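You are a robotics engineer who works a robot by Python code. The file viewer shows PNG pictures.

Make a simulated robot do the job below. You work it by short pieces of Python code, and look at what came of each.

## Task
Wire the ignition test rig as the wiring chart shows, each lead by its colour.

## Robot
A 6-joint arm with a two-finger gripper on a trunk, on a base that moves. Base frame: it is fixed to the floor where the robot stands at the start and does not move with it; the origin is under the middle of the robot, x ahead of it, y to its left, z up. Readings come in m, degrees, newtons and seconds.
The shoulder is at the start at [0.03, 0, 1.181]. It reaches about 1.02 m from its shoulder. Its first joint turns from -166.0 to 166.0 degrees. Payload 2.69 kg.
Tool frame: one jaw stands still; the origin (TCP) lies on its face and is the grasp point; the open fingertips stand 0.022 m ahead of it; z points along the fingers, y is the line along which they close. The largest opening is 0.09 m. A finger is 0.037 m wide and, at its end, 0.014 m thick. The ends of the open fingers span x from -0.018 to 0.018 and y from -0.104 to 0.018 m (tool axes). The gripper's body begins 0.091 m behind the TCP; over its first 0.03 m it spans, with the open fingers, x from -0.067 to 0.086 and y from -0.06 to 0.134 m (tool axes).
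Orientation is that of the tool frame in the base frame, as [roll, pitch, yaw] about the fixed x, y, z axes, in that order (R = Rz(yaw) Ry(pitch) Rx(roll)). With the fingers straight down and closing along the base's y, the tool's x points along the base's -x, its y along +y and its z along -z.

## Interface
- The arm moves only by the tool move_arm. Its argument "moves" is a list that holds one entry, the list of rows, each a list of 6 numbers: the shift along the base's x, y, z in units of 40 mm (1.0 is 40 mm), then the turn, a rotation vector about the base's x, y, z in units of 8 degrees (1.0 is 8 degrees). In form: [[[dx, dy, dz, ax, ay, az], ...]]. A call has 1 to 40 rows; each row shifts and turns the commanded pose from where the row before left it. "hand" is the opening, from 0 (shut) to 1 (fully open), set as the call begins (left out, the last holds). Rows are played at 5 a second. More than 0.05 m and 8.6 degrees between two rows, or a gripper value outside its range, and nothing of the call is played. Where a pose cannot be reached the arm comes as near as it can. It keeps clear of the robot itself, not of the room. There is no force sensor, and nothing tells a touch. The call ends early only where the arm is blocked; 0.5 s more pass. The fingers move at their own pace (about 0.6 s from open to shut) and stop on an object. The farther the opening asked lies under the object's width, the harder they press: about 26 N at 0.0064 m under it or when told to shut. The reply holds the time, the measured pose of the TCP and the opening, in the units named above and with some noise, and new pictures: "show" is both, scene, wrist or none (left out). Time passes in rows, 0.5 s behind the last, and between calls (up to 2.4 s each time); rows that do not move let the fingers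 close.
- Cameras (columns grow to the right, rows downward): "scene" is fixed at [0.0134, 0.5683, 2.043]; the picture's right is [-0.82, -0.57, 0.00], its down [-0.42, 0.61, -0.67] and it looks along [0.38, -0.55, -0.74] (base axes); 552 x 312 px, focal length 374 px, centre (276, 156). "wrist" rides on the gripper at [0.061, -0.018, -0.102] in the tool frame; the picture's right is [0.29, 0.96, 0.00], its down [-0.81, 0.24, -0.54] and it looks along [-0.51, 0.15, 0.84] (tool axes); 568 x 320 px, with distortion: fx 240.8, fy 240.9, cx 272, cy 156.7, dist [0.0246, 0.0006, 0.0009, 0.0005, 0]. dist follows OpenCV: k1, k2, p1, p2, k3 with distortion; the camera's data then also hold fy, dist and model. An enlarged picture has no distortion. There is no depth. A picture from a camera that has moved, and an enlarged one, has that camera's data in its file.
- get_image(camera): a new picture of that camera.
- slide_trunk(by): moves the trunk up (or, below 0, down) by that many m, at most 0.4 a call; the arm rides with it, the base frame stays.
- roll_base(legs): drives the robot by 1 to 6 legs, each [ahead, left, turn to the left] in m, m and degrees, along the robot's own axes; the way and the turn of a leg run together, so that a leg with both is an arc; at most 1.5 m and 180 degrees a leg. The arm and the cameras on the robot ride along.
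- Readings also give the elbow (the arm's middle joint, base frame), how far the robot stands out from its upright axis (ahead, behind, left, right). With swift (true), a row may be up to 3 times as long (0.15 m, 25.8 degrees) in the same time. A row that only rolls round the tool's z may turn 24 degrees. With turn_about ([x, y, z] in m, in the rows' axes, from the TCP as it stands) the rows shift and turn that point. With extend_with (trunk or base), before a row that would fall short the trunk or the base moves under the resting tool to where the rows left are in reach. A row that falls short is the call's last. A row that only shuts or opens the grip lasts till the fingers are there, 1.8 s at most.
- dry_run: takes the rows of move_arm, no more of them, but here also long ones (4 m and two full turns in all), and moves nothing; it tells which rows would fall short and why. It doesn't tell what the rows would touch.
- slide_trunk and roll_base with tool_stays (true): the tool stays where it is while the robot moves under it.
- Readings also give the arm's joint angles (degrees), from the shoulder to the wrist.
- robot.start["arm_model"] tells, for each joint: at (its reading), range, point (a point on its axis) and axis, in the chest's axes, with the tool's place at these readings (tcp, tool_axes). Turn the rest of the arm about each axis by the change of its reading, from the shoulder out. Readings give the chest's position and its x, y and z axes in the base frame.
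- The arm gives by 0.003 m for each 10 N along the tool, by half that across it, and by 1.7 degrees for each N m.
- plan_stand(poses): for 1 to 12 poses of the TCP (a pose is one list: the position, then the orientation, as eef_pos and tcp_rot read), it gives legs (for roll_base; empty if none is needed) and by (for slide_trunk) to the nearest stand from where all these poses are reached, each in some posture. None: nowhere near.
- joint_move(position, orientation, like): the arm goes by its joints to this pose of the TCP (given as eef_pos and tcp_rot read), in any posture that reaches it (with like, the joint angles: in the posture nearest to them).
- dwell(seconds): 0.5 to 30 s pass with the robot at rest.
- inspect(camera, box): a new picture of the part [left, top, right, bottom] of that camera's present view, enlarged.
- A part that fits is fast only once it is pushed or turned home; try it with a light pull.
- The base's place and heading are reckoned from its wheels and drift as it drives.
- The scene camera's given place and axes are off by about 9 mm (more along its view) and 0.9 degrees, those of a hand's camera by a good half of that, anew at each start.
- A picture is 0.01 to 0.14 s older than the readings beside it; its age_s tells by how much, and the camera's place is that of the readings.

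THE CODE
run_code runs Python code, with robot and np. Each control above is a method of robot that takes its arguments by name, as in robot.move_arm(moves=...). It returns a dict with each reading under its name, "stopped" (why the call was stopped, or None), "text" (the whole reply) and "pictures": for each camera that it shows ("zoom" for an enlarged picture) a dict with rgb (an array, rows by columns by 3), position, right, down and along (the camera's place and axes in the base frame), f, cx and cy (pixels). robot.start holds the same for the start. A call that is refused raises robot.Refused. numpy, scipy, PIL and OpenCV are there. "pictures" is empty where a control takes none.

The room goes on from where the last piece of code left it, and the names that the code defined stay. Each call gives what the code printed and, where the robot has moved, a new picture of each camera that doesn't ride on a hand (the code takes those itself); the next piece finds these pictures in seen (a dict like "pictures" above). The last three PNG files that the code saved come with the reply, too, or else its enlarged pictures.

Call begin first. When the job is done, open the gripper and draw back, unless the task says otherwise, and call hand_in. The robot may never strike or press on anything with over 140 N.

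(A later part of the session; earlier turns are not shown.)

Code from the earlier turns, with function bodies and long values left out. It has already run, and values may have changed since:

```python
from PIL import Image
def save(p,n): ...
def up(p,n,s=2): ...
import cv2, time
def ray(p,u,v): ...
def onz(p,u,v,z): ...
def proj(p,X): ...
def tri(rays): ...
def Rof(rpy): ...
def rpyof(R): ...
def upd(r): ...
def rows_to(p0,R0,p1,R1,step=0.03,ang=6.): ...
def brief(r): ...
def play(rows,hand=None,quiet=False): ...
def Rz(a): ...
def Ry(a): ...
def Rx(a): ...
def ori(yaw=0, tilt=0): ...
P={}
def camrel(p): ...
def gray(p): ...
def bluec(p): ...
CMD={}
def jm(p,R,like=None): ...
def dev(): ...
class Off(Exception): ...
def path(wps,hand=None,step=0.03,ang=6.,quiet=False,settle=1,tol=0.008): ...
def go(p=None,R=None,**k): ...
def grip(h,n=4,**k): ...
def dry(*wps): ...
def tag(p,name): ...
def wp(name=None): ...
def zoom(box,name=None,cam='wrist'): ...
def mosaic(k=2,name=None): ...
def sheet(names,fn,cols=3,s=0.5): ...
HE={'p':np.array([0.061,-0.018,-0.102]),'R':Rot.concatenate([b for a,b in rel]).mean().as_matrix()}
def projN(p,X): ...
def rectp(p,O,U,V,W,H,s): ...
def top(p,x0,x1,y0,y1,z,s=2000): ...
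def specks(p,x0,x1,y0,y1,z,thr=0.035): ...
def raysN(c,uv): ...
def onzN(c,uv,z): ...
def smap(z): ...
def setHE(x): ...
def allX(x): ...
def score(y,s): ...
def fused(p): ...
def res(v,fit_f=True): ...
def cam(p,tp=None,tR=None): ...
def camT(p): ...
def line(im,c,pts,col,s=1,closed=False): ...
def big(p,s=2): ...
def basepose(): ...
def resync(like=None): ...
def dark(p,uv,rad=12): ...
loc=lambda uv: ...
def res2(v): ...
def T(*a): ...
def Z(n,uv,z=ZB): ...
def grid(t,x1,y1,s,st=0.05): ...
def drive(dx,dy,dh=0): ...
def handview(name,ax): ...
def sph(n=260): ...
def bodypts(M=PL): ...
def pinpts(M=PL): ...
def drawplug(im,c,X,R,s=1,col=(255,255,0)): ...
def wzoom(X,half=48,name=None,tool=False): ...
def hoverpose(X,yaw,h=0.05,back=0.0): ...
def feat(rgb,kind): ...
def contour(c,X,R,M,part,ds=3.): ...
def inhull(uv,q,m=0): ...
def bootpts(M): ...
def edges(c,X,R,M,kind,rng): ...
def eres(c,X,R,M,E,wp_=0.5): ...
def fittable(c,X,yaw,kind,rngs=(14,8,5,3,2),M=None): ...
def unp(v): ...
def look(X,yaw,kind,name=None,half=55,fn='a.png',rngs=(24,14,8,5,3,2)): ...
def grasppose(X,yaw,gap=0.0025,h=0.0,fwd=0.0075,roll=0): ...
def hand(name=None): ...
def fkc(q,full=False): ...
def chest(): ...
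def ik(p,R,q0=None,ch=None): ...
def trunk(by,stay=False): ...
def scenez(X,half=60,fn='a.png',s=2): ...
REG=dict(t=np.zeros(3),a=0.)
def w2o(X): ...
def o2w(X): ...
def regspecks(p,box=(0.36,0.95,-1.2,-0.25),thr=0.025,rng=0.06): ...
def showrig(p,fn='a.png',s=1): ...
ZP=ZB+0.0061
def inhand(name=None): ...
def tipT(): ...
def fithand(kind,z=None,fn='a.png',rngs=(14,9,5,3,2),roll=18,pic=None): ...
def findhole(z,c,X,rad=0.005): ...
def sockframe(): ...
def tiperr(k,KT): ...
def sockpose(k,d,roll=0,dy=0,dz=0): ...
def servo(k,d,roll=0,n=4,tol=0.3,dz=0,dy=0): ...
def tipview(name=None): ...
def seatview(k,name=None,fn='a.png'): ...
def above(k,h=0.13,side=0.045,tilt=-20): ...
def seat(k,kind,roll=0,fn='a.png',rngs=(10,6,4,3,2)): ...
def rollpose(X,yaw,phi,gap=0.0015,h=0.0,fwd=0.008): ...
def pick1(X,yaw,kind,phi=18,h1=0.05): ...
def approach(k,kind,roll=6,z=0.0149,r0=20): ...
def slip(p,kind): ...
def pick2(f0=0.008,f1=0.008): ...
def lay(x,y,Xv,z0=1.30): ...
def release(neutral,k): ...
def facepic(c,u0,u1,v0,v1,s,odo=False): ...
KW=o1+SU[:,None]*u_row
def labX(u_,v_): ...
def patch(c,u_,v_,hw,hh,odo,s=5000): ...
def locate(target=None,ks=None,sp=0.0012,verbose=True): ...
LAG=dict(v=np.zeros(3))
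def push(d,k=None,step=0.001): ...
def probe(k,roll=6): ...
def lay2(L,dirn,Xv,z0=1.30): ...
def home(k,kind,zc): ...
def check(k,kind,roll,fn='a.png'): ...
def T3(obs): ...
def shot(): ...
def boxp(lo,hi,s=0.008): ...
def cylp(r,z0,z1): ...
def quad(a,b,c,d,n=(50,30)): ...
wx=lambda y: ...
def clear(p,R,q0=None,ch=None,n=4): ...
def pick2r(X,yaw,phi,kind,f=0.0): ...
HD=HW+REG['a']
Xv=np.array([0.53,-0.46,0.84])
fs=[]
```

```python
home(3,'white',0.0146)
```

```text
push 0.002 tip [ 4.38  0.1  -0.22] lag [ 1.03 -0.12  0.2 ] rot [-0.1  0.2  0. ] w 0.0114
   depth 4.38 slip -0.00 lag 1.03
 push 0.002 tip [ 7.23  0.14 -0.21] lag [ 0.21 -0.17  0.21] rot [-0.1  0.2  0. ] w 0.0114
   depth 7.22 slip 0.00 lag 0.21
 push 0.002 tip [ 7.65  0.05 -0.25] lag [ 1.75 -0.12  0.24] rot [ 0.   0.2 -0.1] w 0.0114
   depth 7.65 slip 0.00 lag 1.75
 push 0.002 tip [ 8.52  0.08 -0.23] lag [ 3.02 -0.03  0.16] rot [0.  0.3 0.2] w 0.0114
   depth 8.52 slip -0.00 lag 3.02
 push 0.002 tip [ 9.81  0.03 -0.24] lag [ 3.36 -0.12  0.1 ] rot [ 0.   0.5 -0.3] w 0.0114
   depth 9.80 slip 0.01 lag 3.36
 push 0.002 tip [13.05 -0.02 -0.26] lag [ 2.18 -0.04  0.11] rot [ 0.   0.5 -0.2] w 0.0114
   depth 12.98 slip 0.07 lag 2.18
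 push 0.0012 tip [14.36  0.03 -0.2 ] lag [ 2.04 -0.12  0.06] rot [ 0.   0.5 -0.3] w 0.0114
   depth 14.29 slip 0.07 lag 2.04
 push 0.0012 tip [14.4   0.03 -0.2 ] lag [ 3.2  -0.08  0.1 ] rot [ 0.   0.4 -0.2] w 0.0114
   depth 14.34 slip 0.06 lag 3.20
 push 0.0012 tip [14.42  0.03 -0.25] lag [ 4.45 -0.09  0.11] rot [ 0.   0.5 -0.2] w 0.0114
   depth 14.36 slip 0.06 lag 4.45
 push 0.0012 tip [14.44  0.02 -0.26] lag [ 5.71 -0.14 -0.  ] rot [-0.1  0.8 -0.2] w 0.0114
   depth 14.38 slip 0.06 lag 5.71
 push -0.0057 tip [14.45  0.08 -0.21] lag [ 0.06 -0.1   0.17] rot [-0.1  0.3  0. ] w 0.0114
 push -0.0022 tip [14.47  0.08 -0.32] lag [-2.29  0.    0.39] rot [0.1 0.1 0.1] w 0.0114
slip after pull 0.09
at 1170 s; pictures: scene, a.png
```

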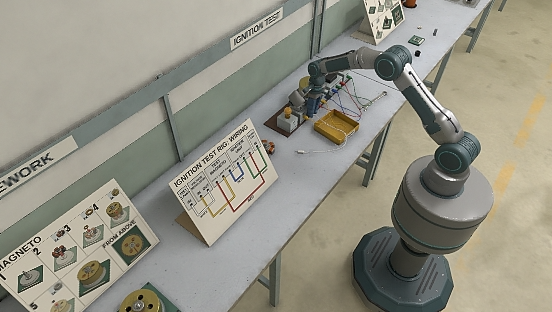

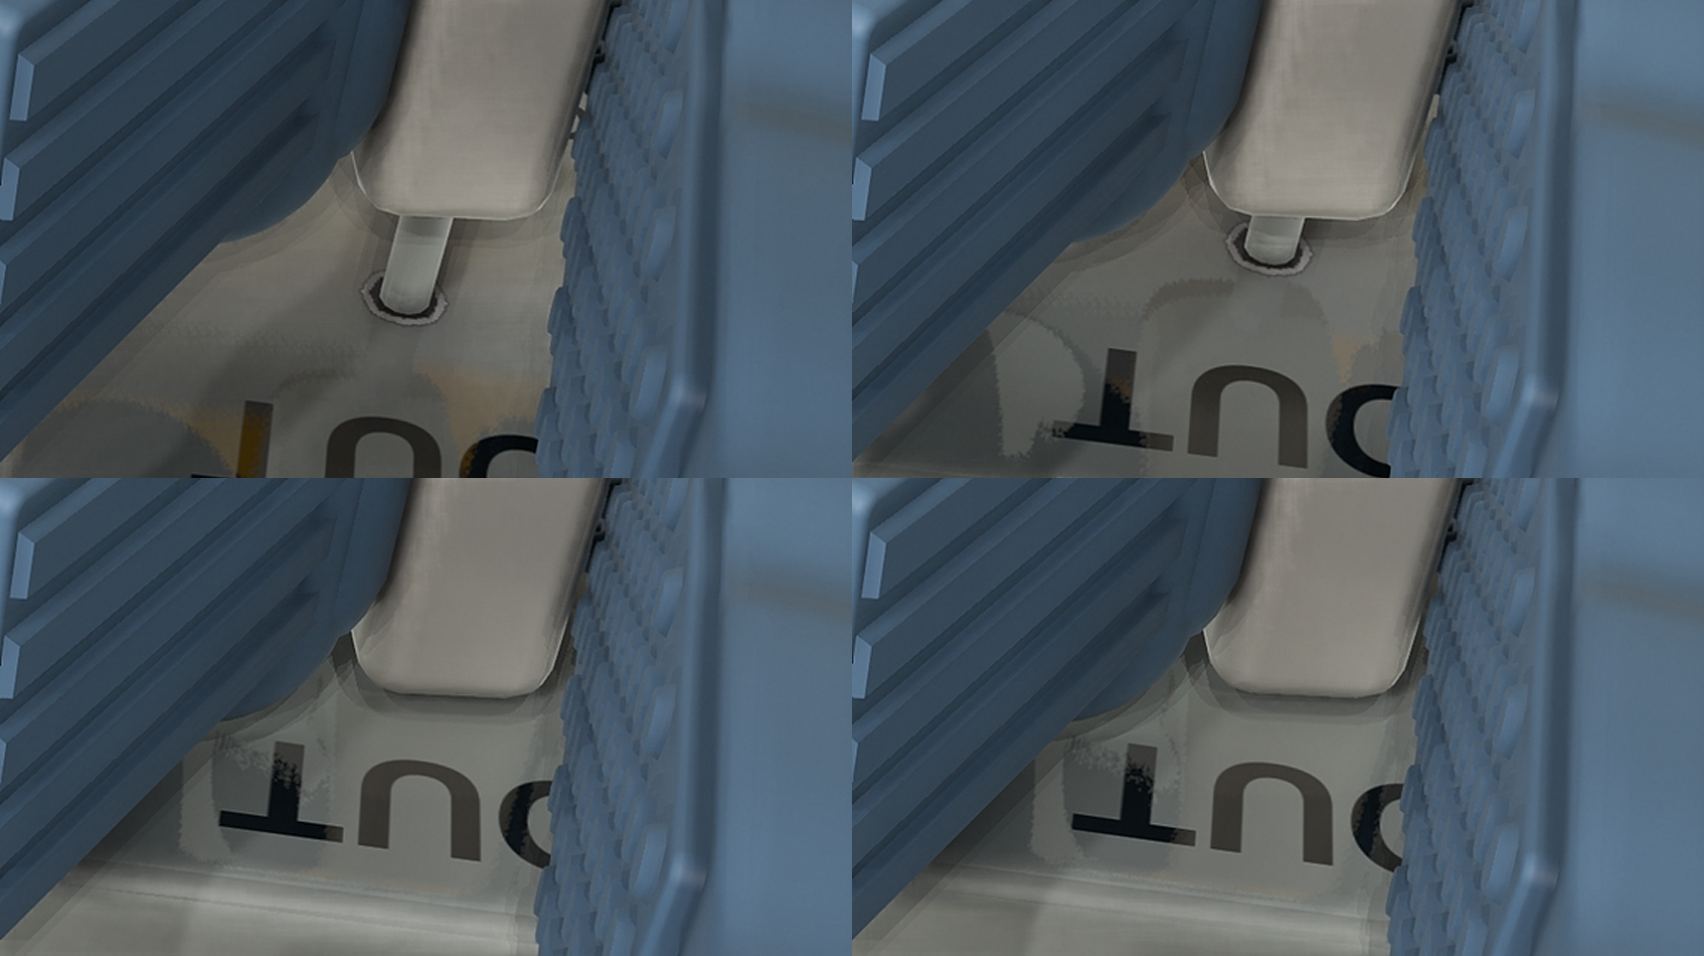

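```python
release(0.002,3); EXTRA=[]; o=check(3,'white',-10,'a.png'); m=mosaic(3,'after3'); showrig(m,'b.png')
```

```text
t 1177.1 cmd [ 0.6003 -0.6609  0.9294] dev mm [ 2.7 -2.   1.7] deg [0.  0.3 0. ] w 0.017 q [8.4, 43.1, 0.0, 76.8, 7.9, 61.0, -10.3]
labels 4 hole False shift [ 0.87 -1.26 -1.57 -0.06] rms 0.13
socket 3 gap mm 0.44 roll -16.9 side 0.04 med 0.24
at 1178 s; pictures: scene, a.png, b.png
```

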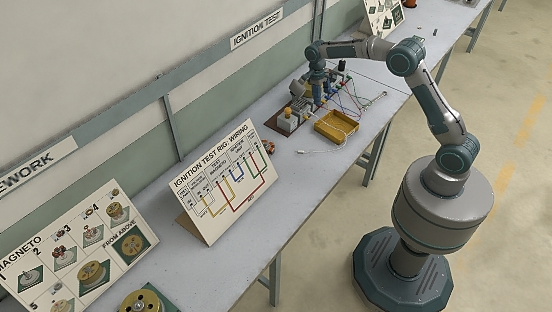

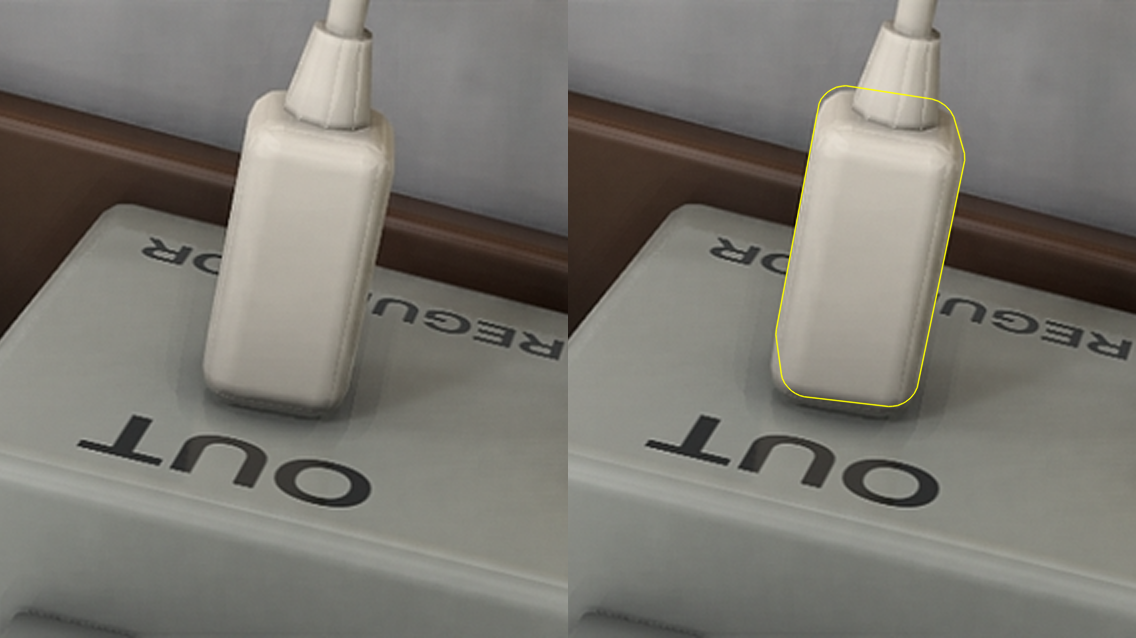

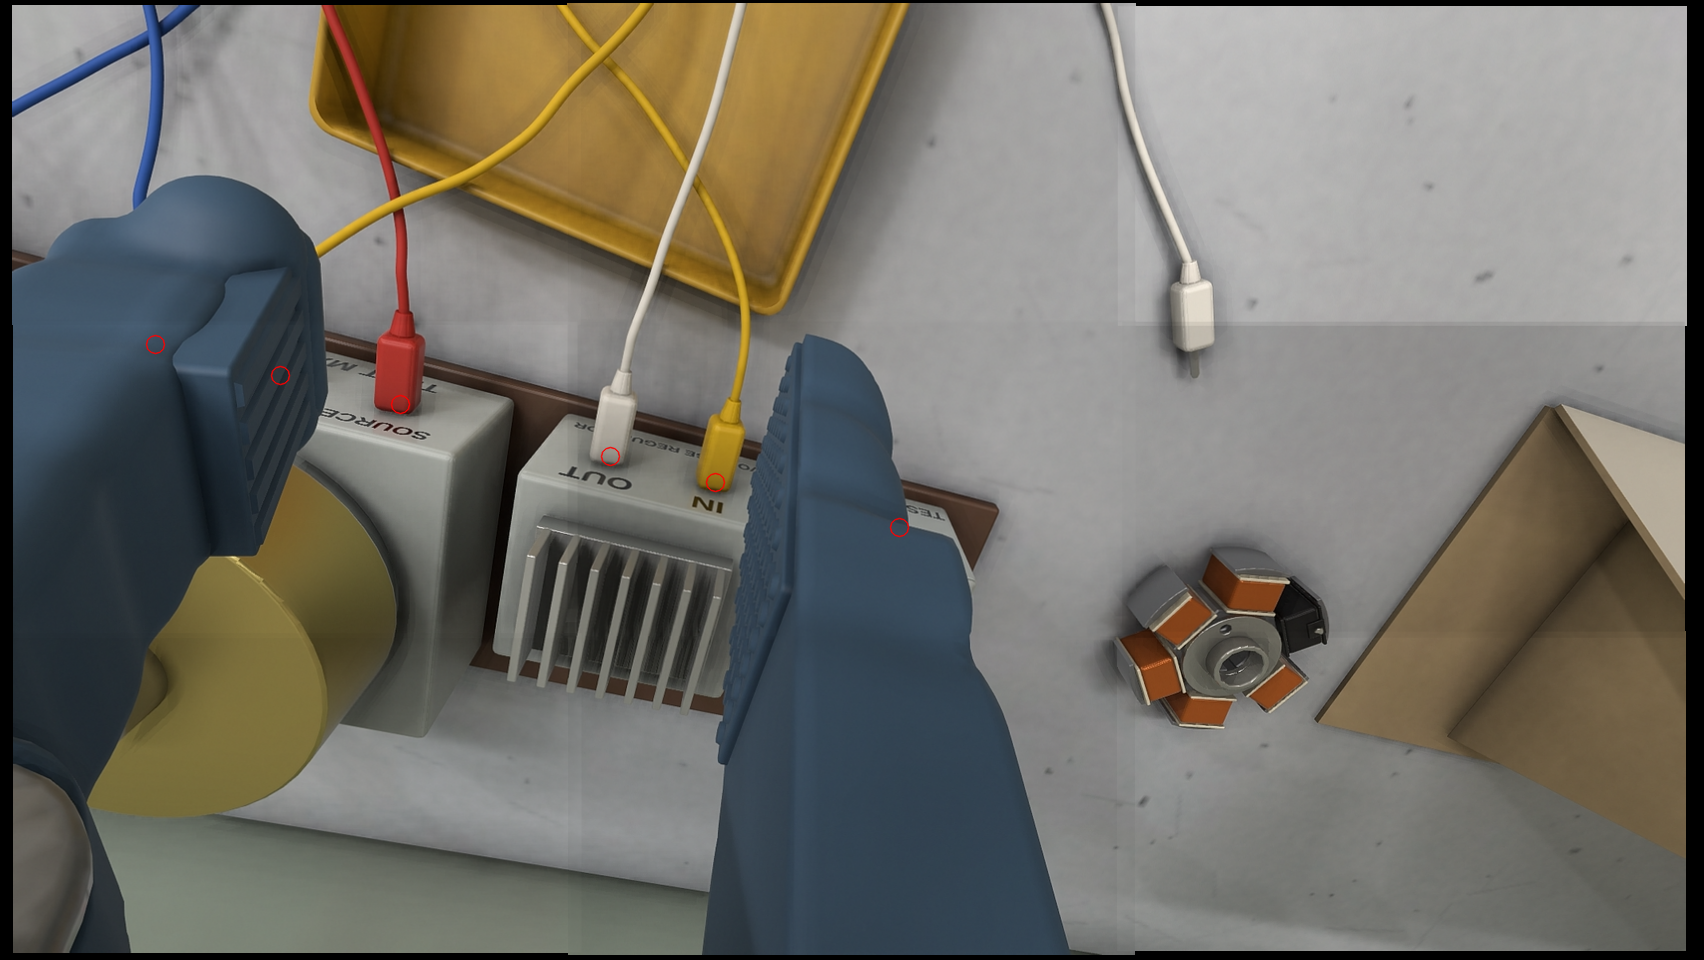

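```python
c=cam(m); pts=onzN(c,np.array([[1192.,314],[1194,376]]),ZP); d=pts[1]-pts[0]; yw=np.degrees(np.arctan2(d[1],d[0])); print(pts,yw)
cl=[clear(*rollpose(pts[0],yw,17,0,h)) for h in (0.1,0.05,0)]; print(cl)
if min(c_[2][0][0] for c_ in cl)>30:
    go([0.53,-0.50,0.98],ori(20,0),hand=0.5,settle=0,quiet=True)
    pick1(pts[0],yw,'white',phi=17)
```

```text
[[ 0.5403 -0.4573  0.8061]
 [ 0.564  -0.4441  0.8061]] 29.11358914443748
[(array([ -7.1,  39.5,   0. ,  87. ,  18.1,  61.1, -31.6]), 0.0, [(119, 'side', 'board'), (173, 'side', 'strut1'), (179, 'fing', 'board'), (183, 'sidearm', 'board')]), (array([ -7.1,  43.4,   0. ,  88.3,  19.2,  56.1, -33.6]), 0.0, [(99, 'side', 'board'), (159, 'side', 'strut1'), (164, 'sidearm', 'board'), (170, 'fing', 'board')]), (array([ -7.1,  47.9,   0. ,  88.7,  20.4,  51.5, -35.7]), 0.0, [(80, 'side', 'board'), (146, 'sidearm', 'board'), (148, 'side', 'strut1'), (164, 'fing', 'board')])]
t 1182.4 cmd [ 0.5316 -0.4581  0.871 ] dev mm [ 3.5 -0.5  0.2] deg [-0.3  0.1 -0. ] w 0.045 q [-7.2, 43.5, 0.0, 87.9, 18.8, 56.3, -33.2]
plug [ 0.5402 -0.4561  0.8061] 29.7 med 0.45 121 in tool mm [ -7.3 -20.6  62. ]
t 1183.9 cmd [ 0.5301 -0.4568  0.841 ] dev mm [ 1.6 -1.6  0.9] deg [-0.2 -0.  -0. ] w 0.0326 q [-7.2, 45.9, 0.0, 88.6, 19.4, 53.6, -34.7]
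plug [ 0.5403 -0.4557  0.8061] 29.5 med 0.31 148 in tool mm [ -8.9 -13.   33.1]
at 1184 s; pictures: scene, a.png, b.png
```

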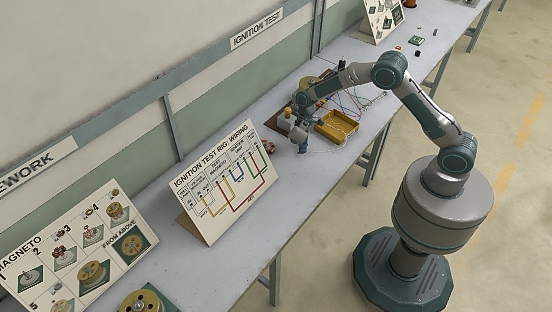

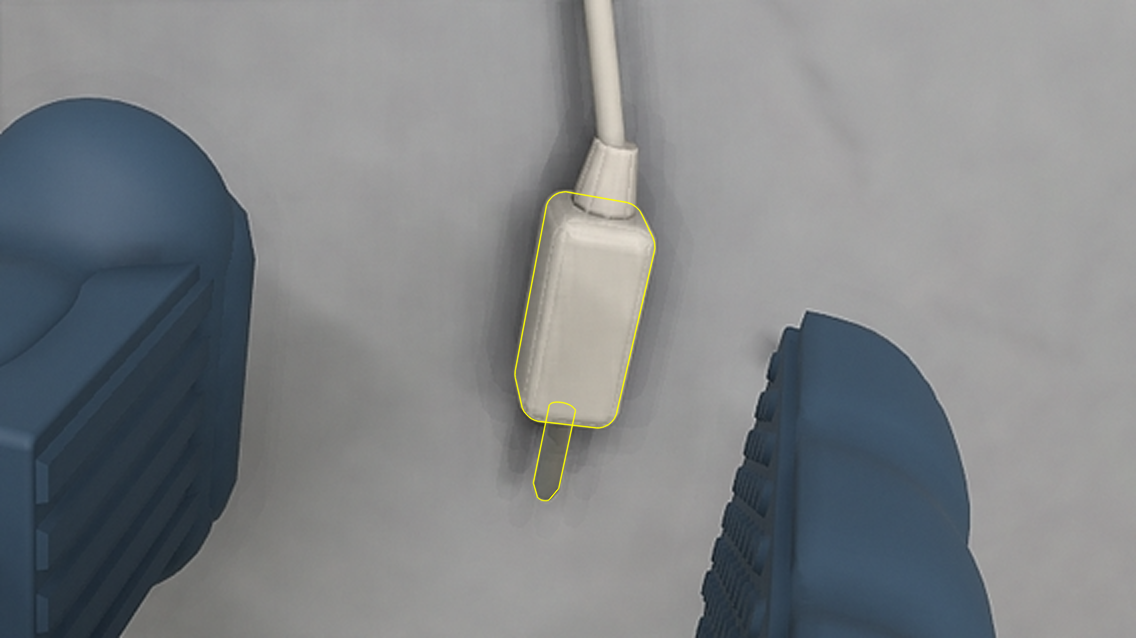

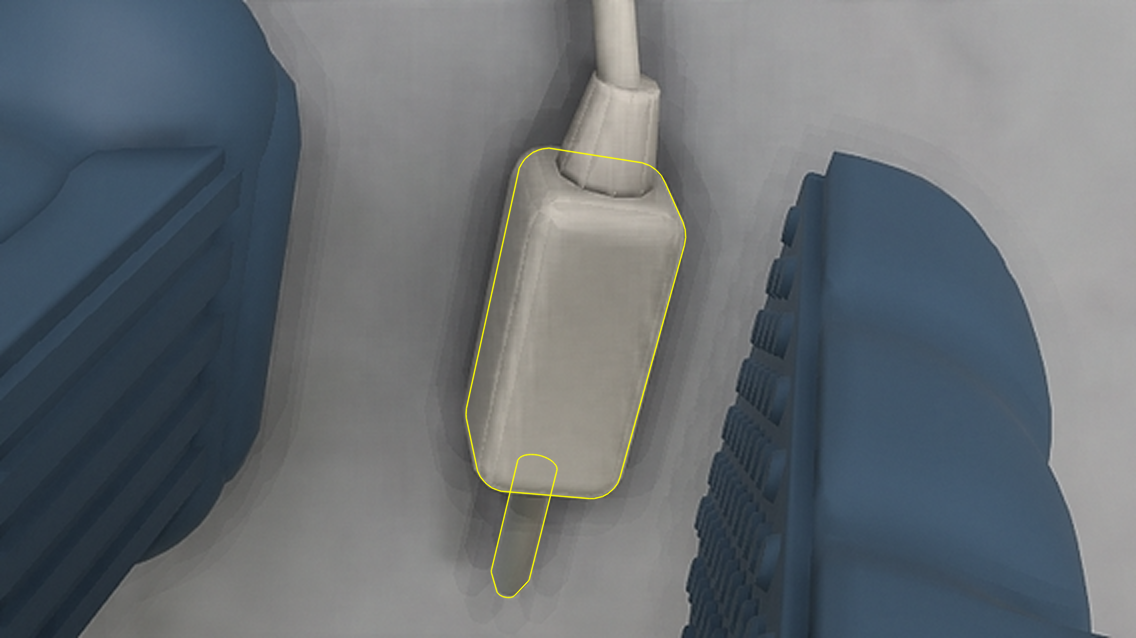

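```python
pick2(0.0085,0.0085)
```

```text
t 1185.9 cmd [ 0.5296 -0.455   0.826 ] dev mm [ 1.9 -1.8 -0.6] deg [-0.3  0.1  0.1] w 0.0204 q [-7.4, 47.5, 0.0, 88.5, 19.8, 52.2, -35.2]
plug [ 0.5398 -0.4556  0.8061] 29.4 med 0.28 136 in tool mm [-7.9 -9.5 17.6]
t 1187.6 cmd [ 0.5295 -0.456   0.821 ] dev mm [ 2.6 -2.2  2. ] deg [-0.4  0.1  0.1] w 0.0198 q [-7.3, 47.7, 0.0, 88.6, 19.8, 51.8, -35.3]
t 1190.0 cmd [ 0.5295 -0.456   0.821 ] dev mm [ 4.  -2.6  0.7] deg [-0.4 -0.  -0. ] w 0.011 q [-7.3, 47.8, 0.0, 88.5, 19.8, 51.8, -35.3]
t 1191.1 cmd [ 0.5295 -0.456   0.836 ] dev mm [ 2.9 -1.2  1. ] deg [-0.3  0.2 -0. ] w 0.011 q [-7.3, 46.4, 0.0, 88.5, 19.4, 53.2, -34.7]
at 1191 s; pictures: scene, a.png
```

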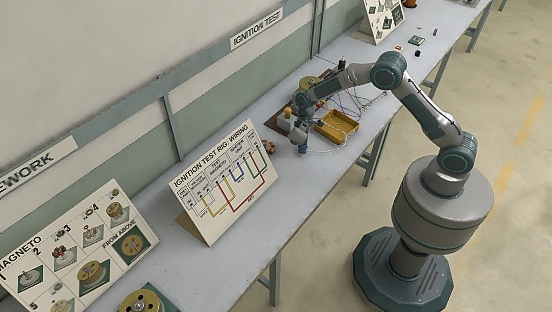

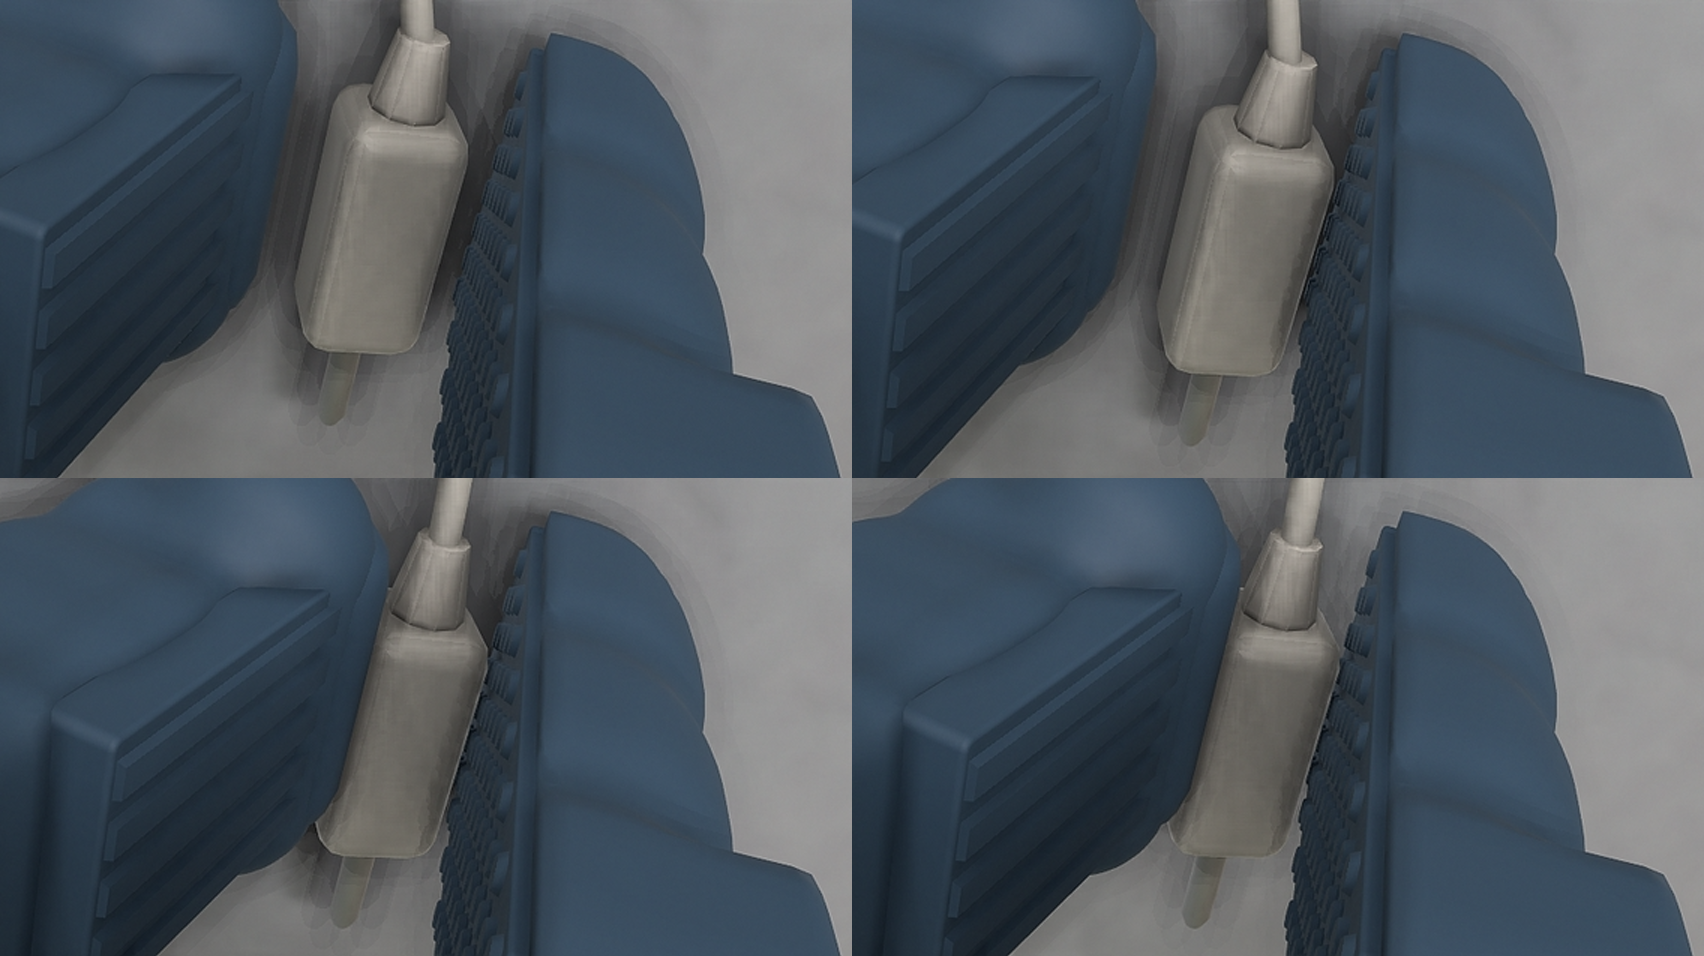

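```python
fs=[]; Xv=np.array([0.52,-0.58,0.90])
go([0.48,-0.50,0.97],ori(10,0),step=0.008,ang=3,settle=0,quiet=True)
go([0.46,-0.56,1.09],ori(HD,0),step=0.007,ang=3,settle=2,quiet=True); fs.append(scenez(Xv,70,None)['rgb'])
go([0.50,-0.53,1.04],step=0.007,settle=0,quiet=True)
go([0.555,-0.54,0.95],step=0.007,settle=3); fs.append(scenez(Xv,60,None)['rgb'])
Image.fromarray(cv2.resize(np.vstack(fs),None,fx=1.7,fy=1.7,interpolation=cv2.INTER_CUBIC)).save('a.png')
locate(None,sp=0.003); showrig(P['loc'],'b.png')
```

```text
t 1206.4 cmd [ 0.555 -0.54   0.95 ] dev mm [ 3.1 -2.   2.4] deg [0.1 0.1 0.1] w 0.011 q [-5.1, 35.1, 0.0, 87.6, 0.0, 57.2, 6.9]
labels 1 hole False shift [-0.67  0.51 -1.02  0.  ] rms 0.01
at 1206 s; pictures: scene, a.png, b.png
```

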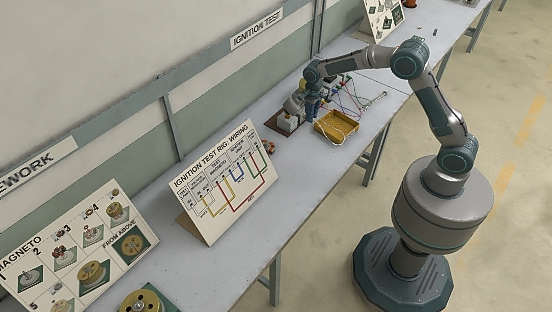

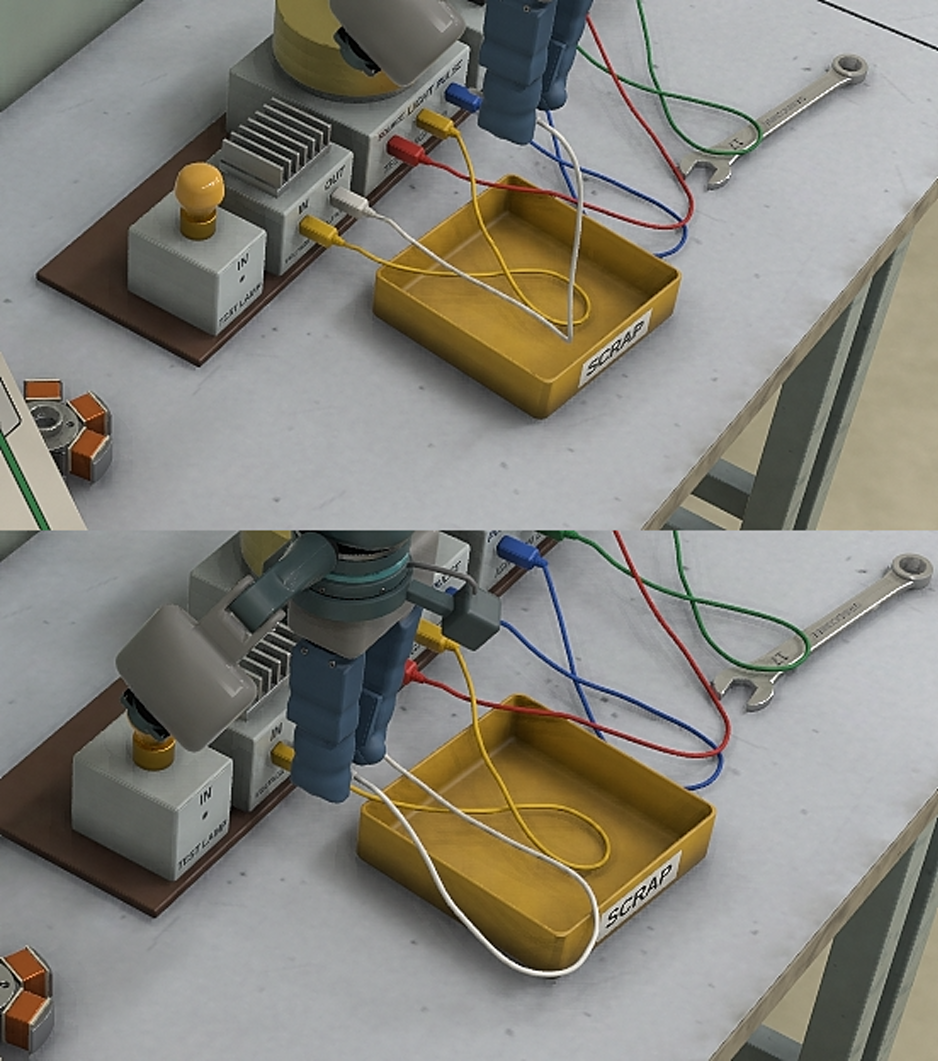

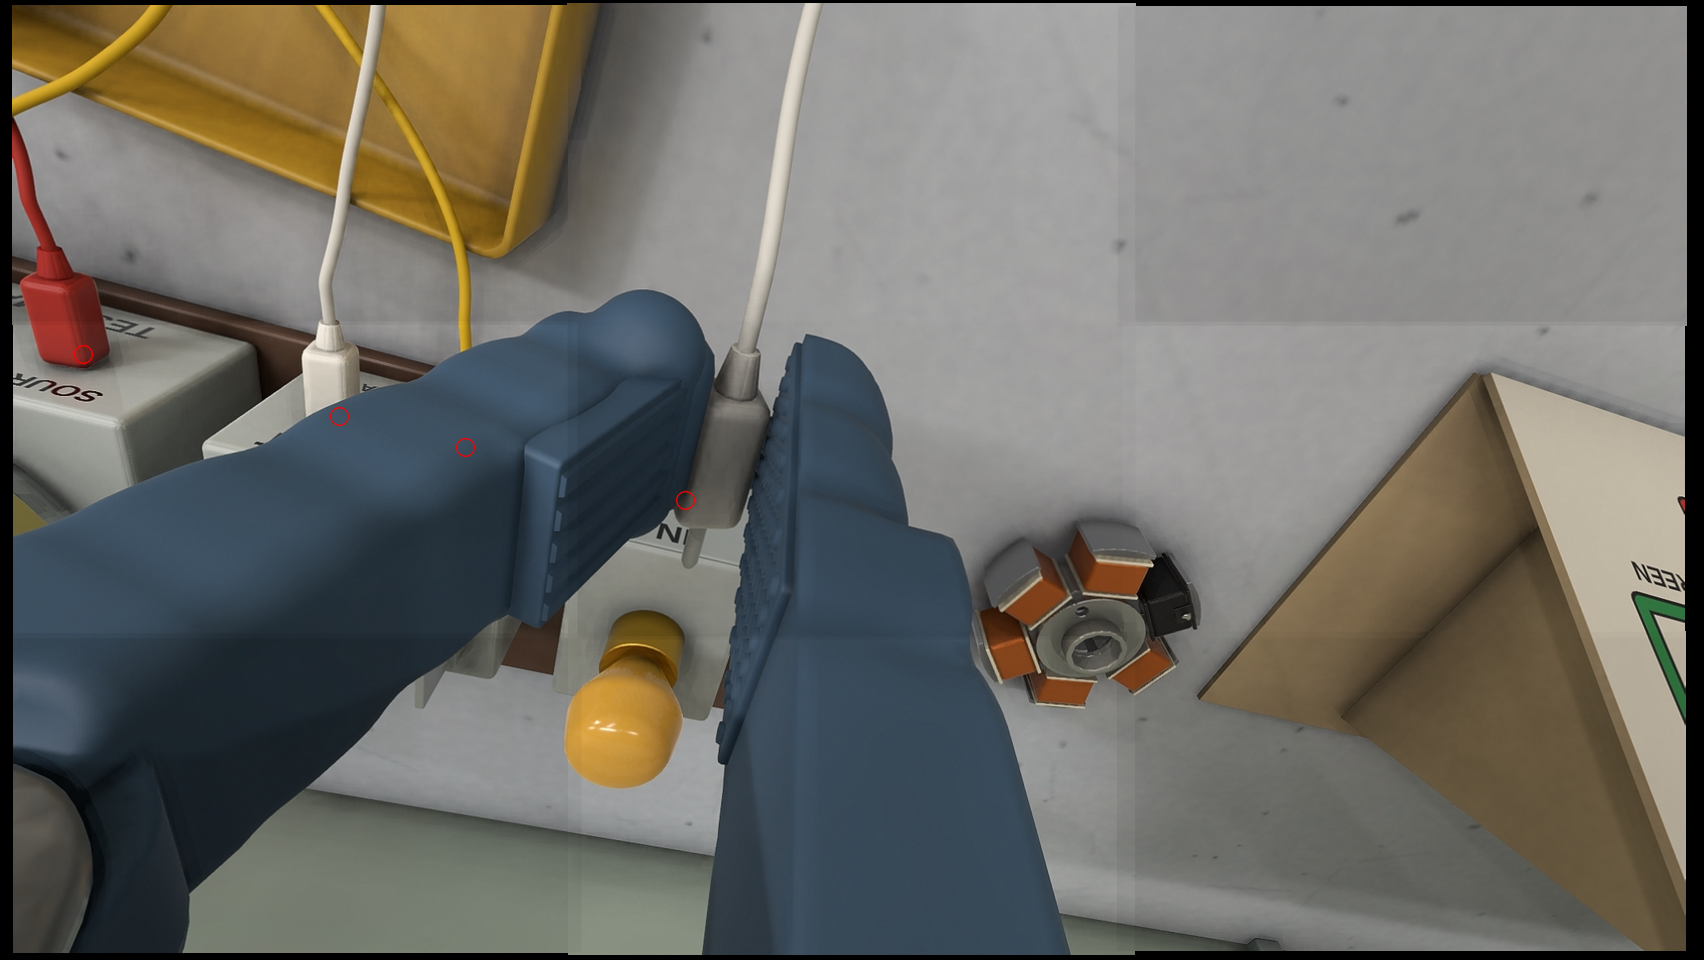

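```python
fs=[]
go([0.50,-0.56,1.06],step=0.007,settle=0,quiet=True)
go([0.50,-0.57,1.13],step=0.007,settle=1,quiet=True)
go([0.60,-0.57,1.10],step=0.006,settle=2,quiet=True); fs.append(scenez(Xv,70,None)['rgb'])
go([0.595,-0.55,0.97],step=0.006,settle=0,quiet=True)
go([0.585,-0.548,0.92],step=0.006,settle=3); fs.append(scenez(Xv,60,None)['rgb'])
Image.fromarray(cv2.resize(np.vstack(fs),None,fx=1.7,fy=1.7,interpolation=cv2.INTER_CUBIC)).save('a.png')
```

```text
t 1224.5 cmd [ 0.585 -0.548  0.92 ] dev mm [ 2.3 -0.3  2.7] deg [0.1 0.1 0.1] w 0.011 q [-4.3, 40.9, 0.0, 82.1, 0.0, 56.9, 6.1]
at 1225 s; pictures: scene, a.png
```

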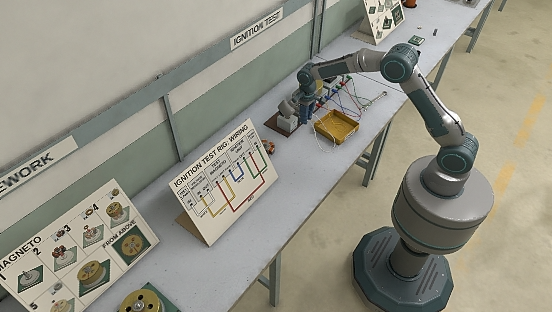

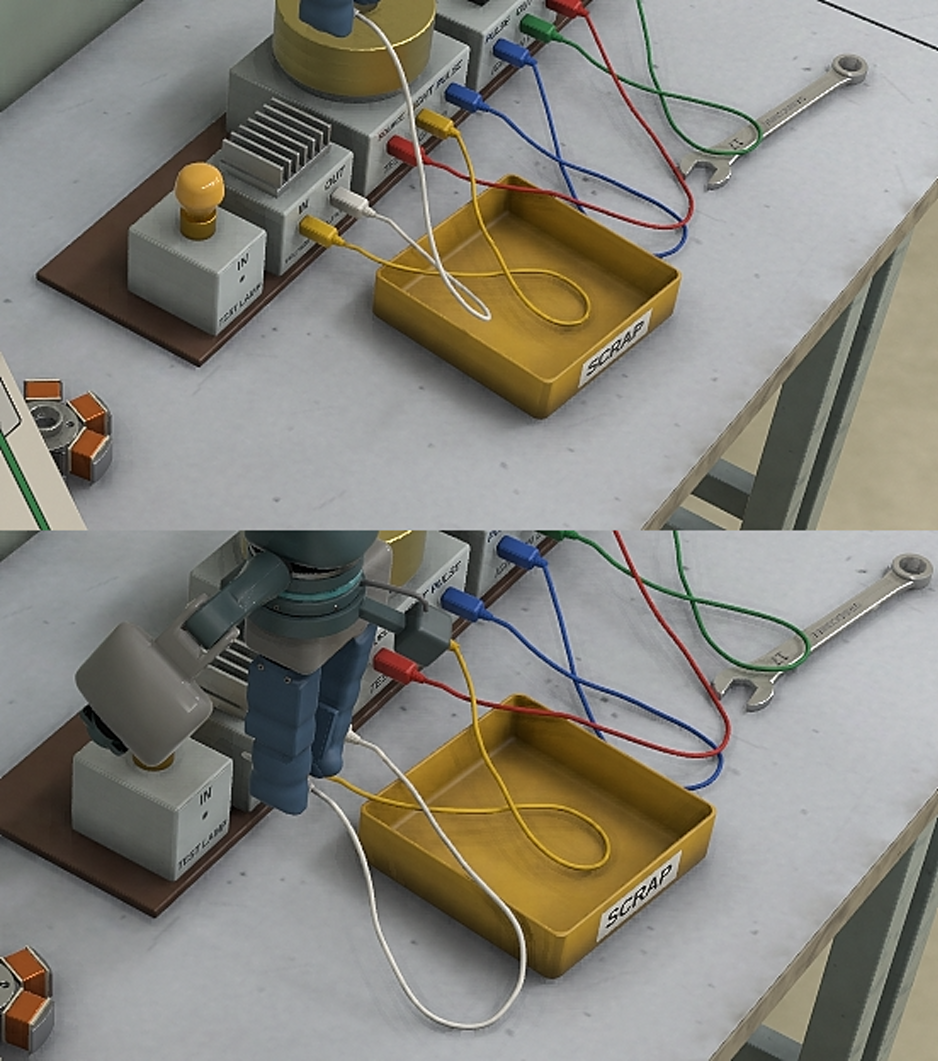

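```python
EXTRA=[]
print(REG['t'])
approach(1,'white',roll=6,z=0.0146,r0=18); print(REG['t'],dev())
showrig(P['loc'],'b.png')
```

```text
[-0.0069 -0.0005 -0.0031]
t 1226.0 cmd [ 0.5793 -0.5471  0.8817] dev mm [ 1.4 -1.9  0.6] deg [-0.1  0.3  0.1] w 0.011 q [-2.1, 42.9, 0.0, 85.4, 7.5, 51.6, -0.8]
labels 1 hole True shift [ 1.48 -0.7   1.16 -0.01] rms 0.87
labels 2 hole True shift [-2.05  0.86  0.9  -0.16] rms 1.04
in hand [-8.72 -7.36  0.25  1.91] tip mm [-36.27  -7.48  14.6 ] med 0.25 [42, 88]
[-9.9244 -0.6423  3.0151]
[-0.0075 -0.0003 -0.001 ] (array([ 2.6402, -2.5328, -0.0554]), array([-0.0945,  0.2026,  0.1153]))
at 1228 s; pictures: scene, a.png, b.png
```

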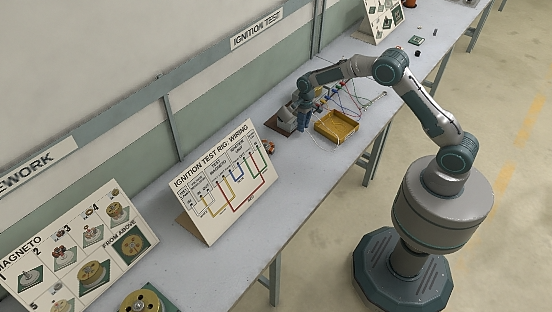

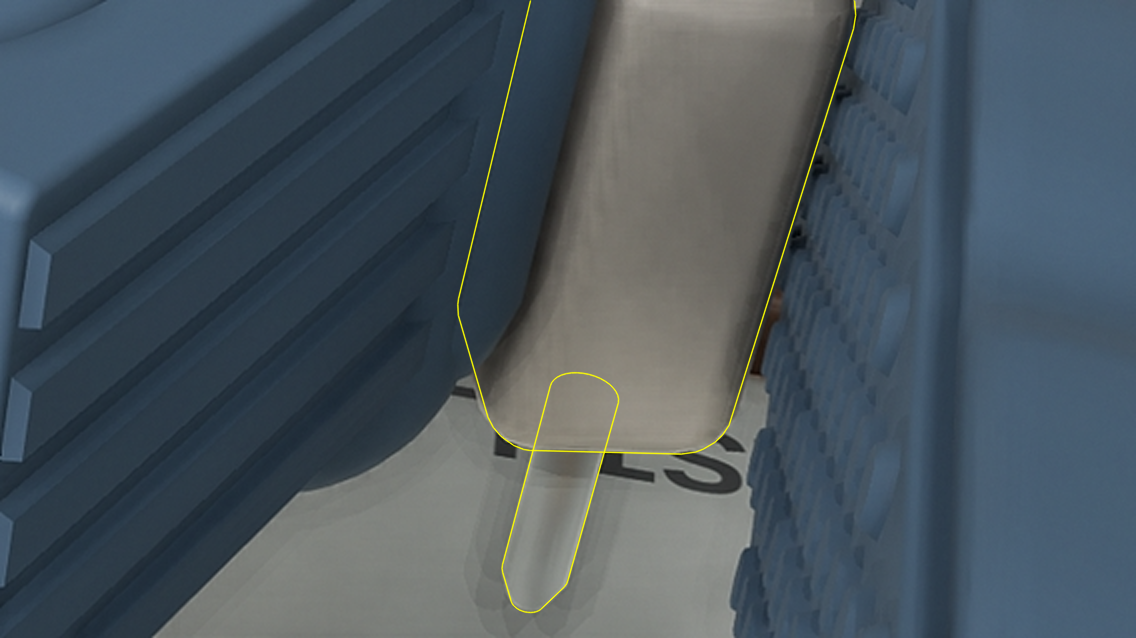

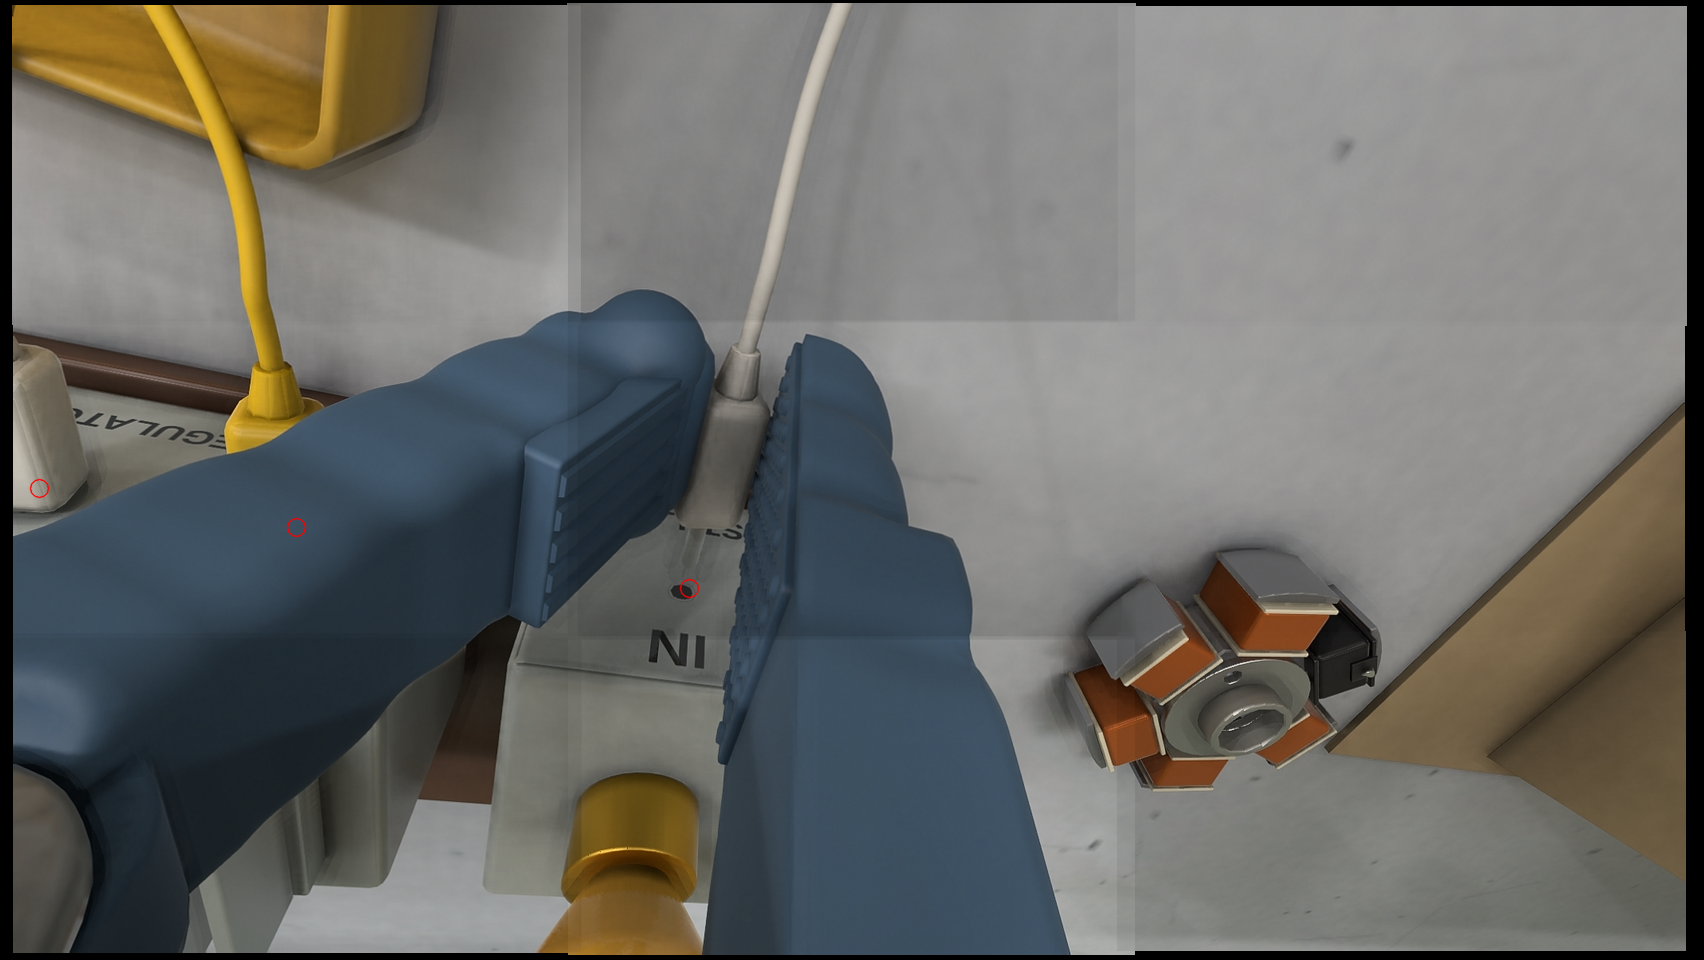

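```python
LAG['v']=np.zeros(3)
servo(1,-0.005,6,n=2); servo(1,-0.002,6,n=4,tol=0.45); tipview('v0')
e=push(0.002,1); tipview('v1'); print(REG['t'],dev())
sheet(['v0','v1'],'a.png',2,1.5)
```

```text
labels 1 hole True shift [-0.6   0.99  0.09  0.05] rms 1.32
 servo -0.005 err [-4.23 -0.98 -0.23]
labels 1 hole True shift [ 0.43 -0.68 -0.31 -0.03] rms 1.27
 servo -0.005 err [-5.62  0.65  0.19]
labels 1 hole True shift [ 0.53 -0.1  -0.28 -0.03] rms 1.2
 servo -0.002 err [-2.73  0.09  0.16]
labels 1 hole False shift [-0.95  0.59 -0.88  0.01] rms 0.01
 push 0.002 tip [-0.72 -0.47  1.01] lag [ 0.03  0.56 -0.88] rot [-0.1  0.3  0. ] w 0.011
[-0.0071 -0.0001 -0.0015] (array([ 3.9992, -2.2754,  0.7872]), array([-0.0913,  0.3289,  0.0093]))
at 1232 s; pictures: scene, a.png
```

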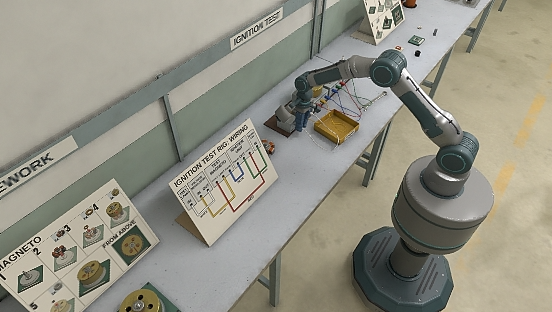

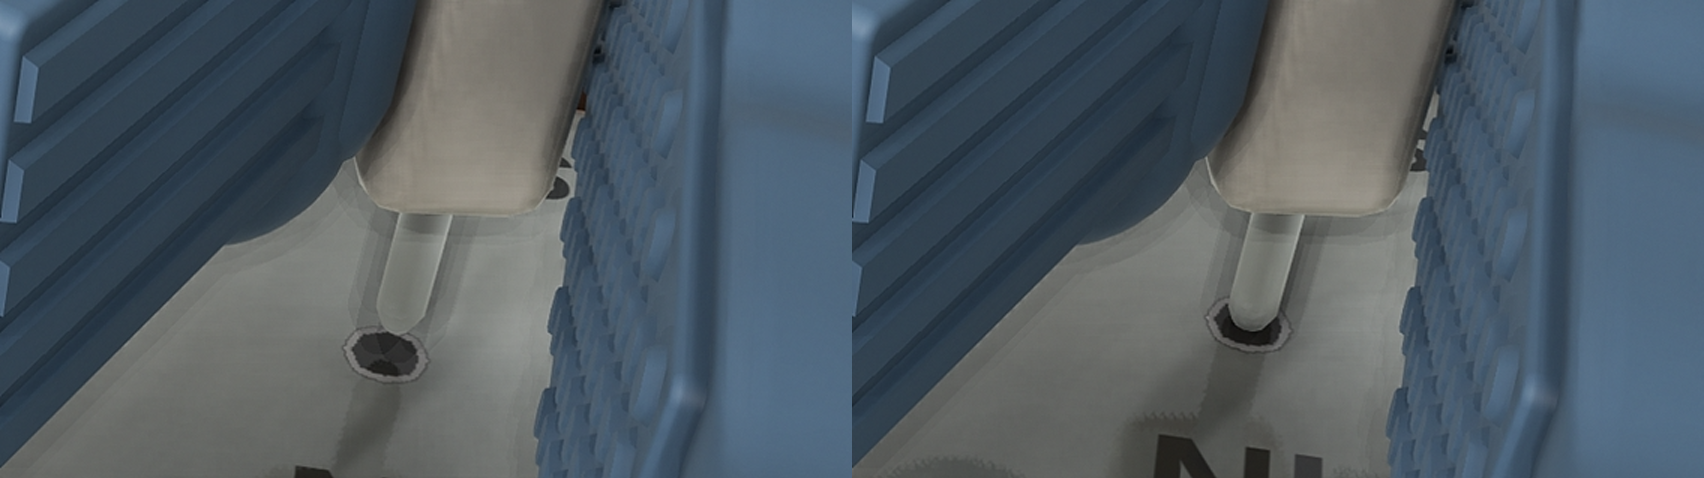

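```python
def push1(d,step=0.001):
    e=push(d,1,step); F=sockframe()
    r=F.T@(w2o(labX(0,0.016))-(CMD['p']+CMD['R']@HE['p'])); e2=e-r*(e[2]/r[2])
    LAG['v']=LAG['v']+(e-e2); print('    on axis: depth %.2f left %.2f lag'%(e2[0],e2[1]),LAG['v'].round(2)); return e2
e=push1(0.0015); tipview('v0'); e=push1(0.0015); tipview('v1')
sheet(['v0','v1'],'a.png',2,1.5)
```

```text
labels 1 hole False shift [-0.37 -0.36 -0.42  0.  ] rms 0.0
 push 0.0015 tip [ 0.37 -0.1   1.45] lag [ 0.42  0.18 -1.29] rot [-0.1  0.3  0. ] w 0.011
    on axis: depth 1.82 left 0.13 lag [-1.03 -0.04  0.16]
labels 1 hole False shift [-0.19  0.31 -0.14  0.  ] rms 0.0
 push 0.0015 tip [ 2.75 -0.18  0.12] lag [-0.47  0.26  0.01] rot [-0.1  0.3  0. ] w 0.011
    on axis: depth 2.87 left -0.16 lag [-0.59  0.24  0.13]
at 1233 s; pictures: scene, a.png
```

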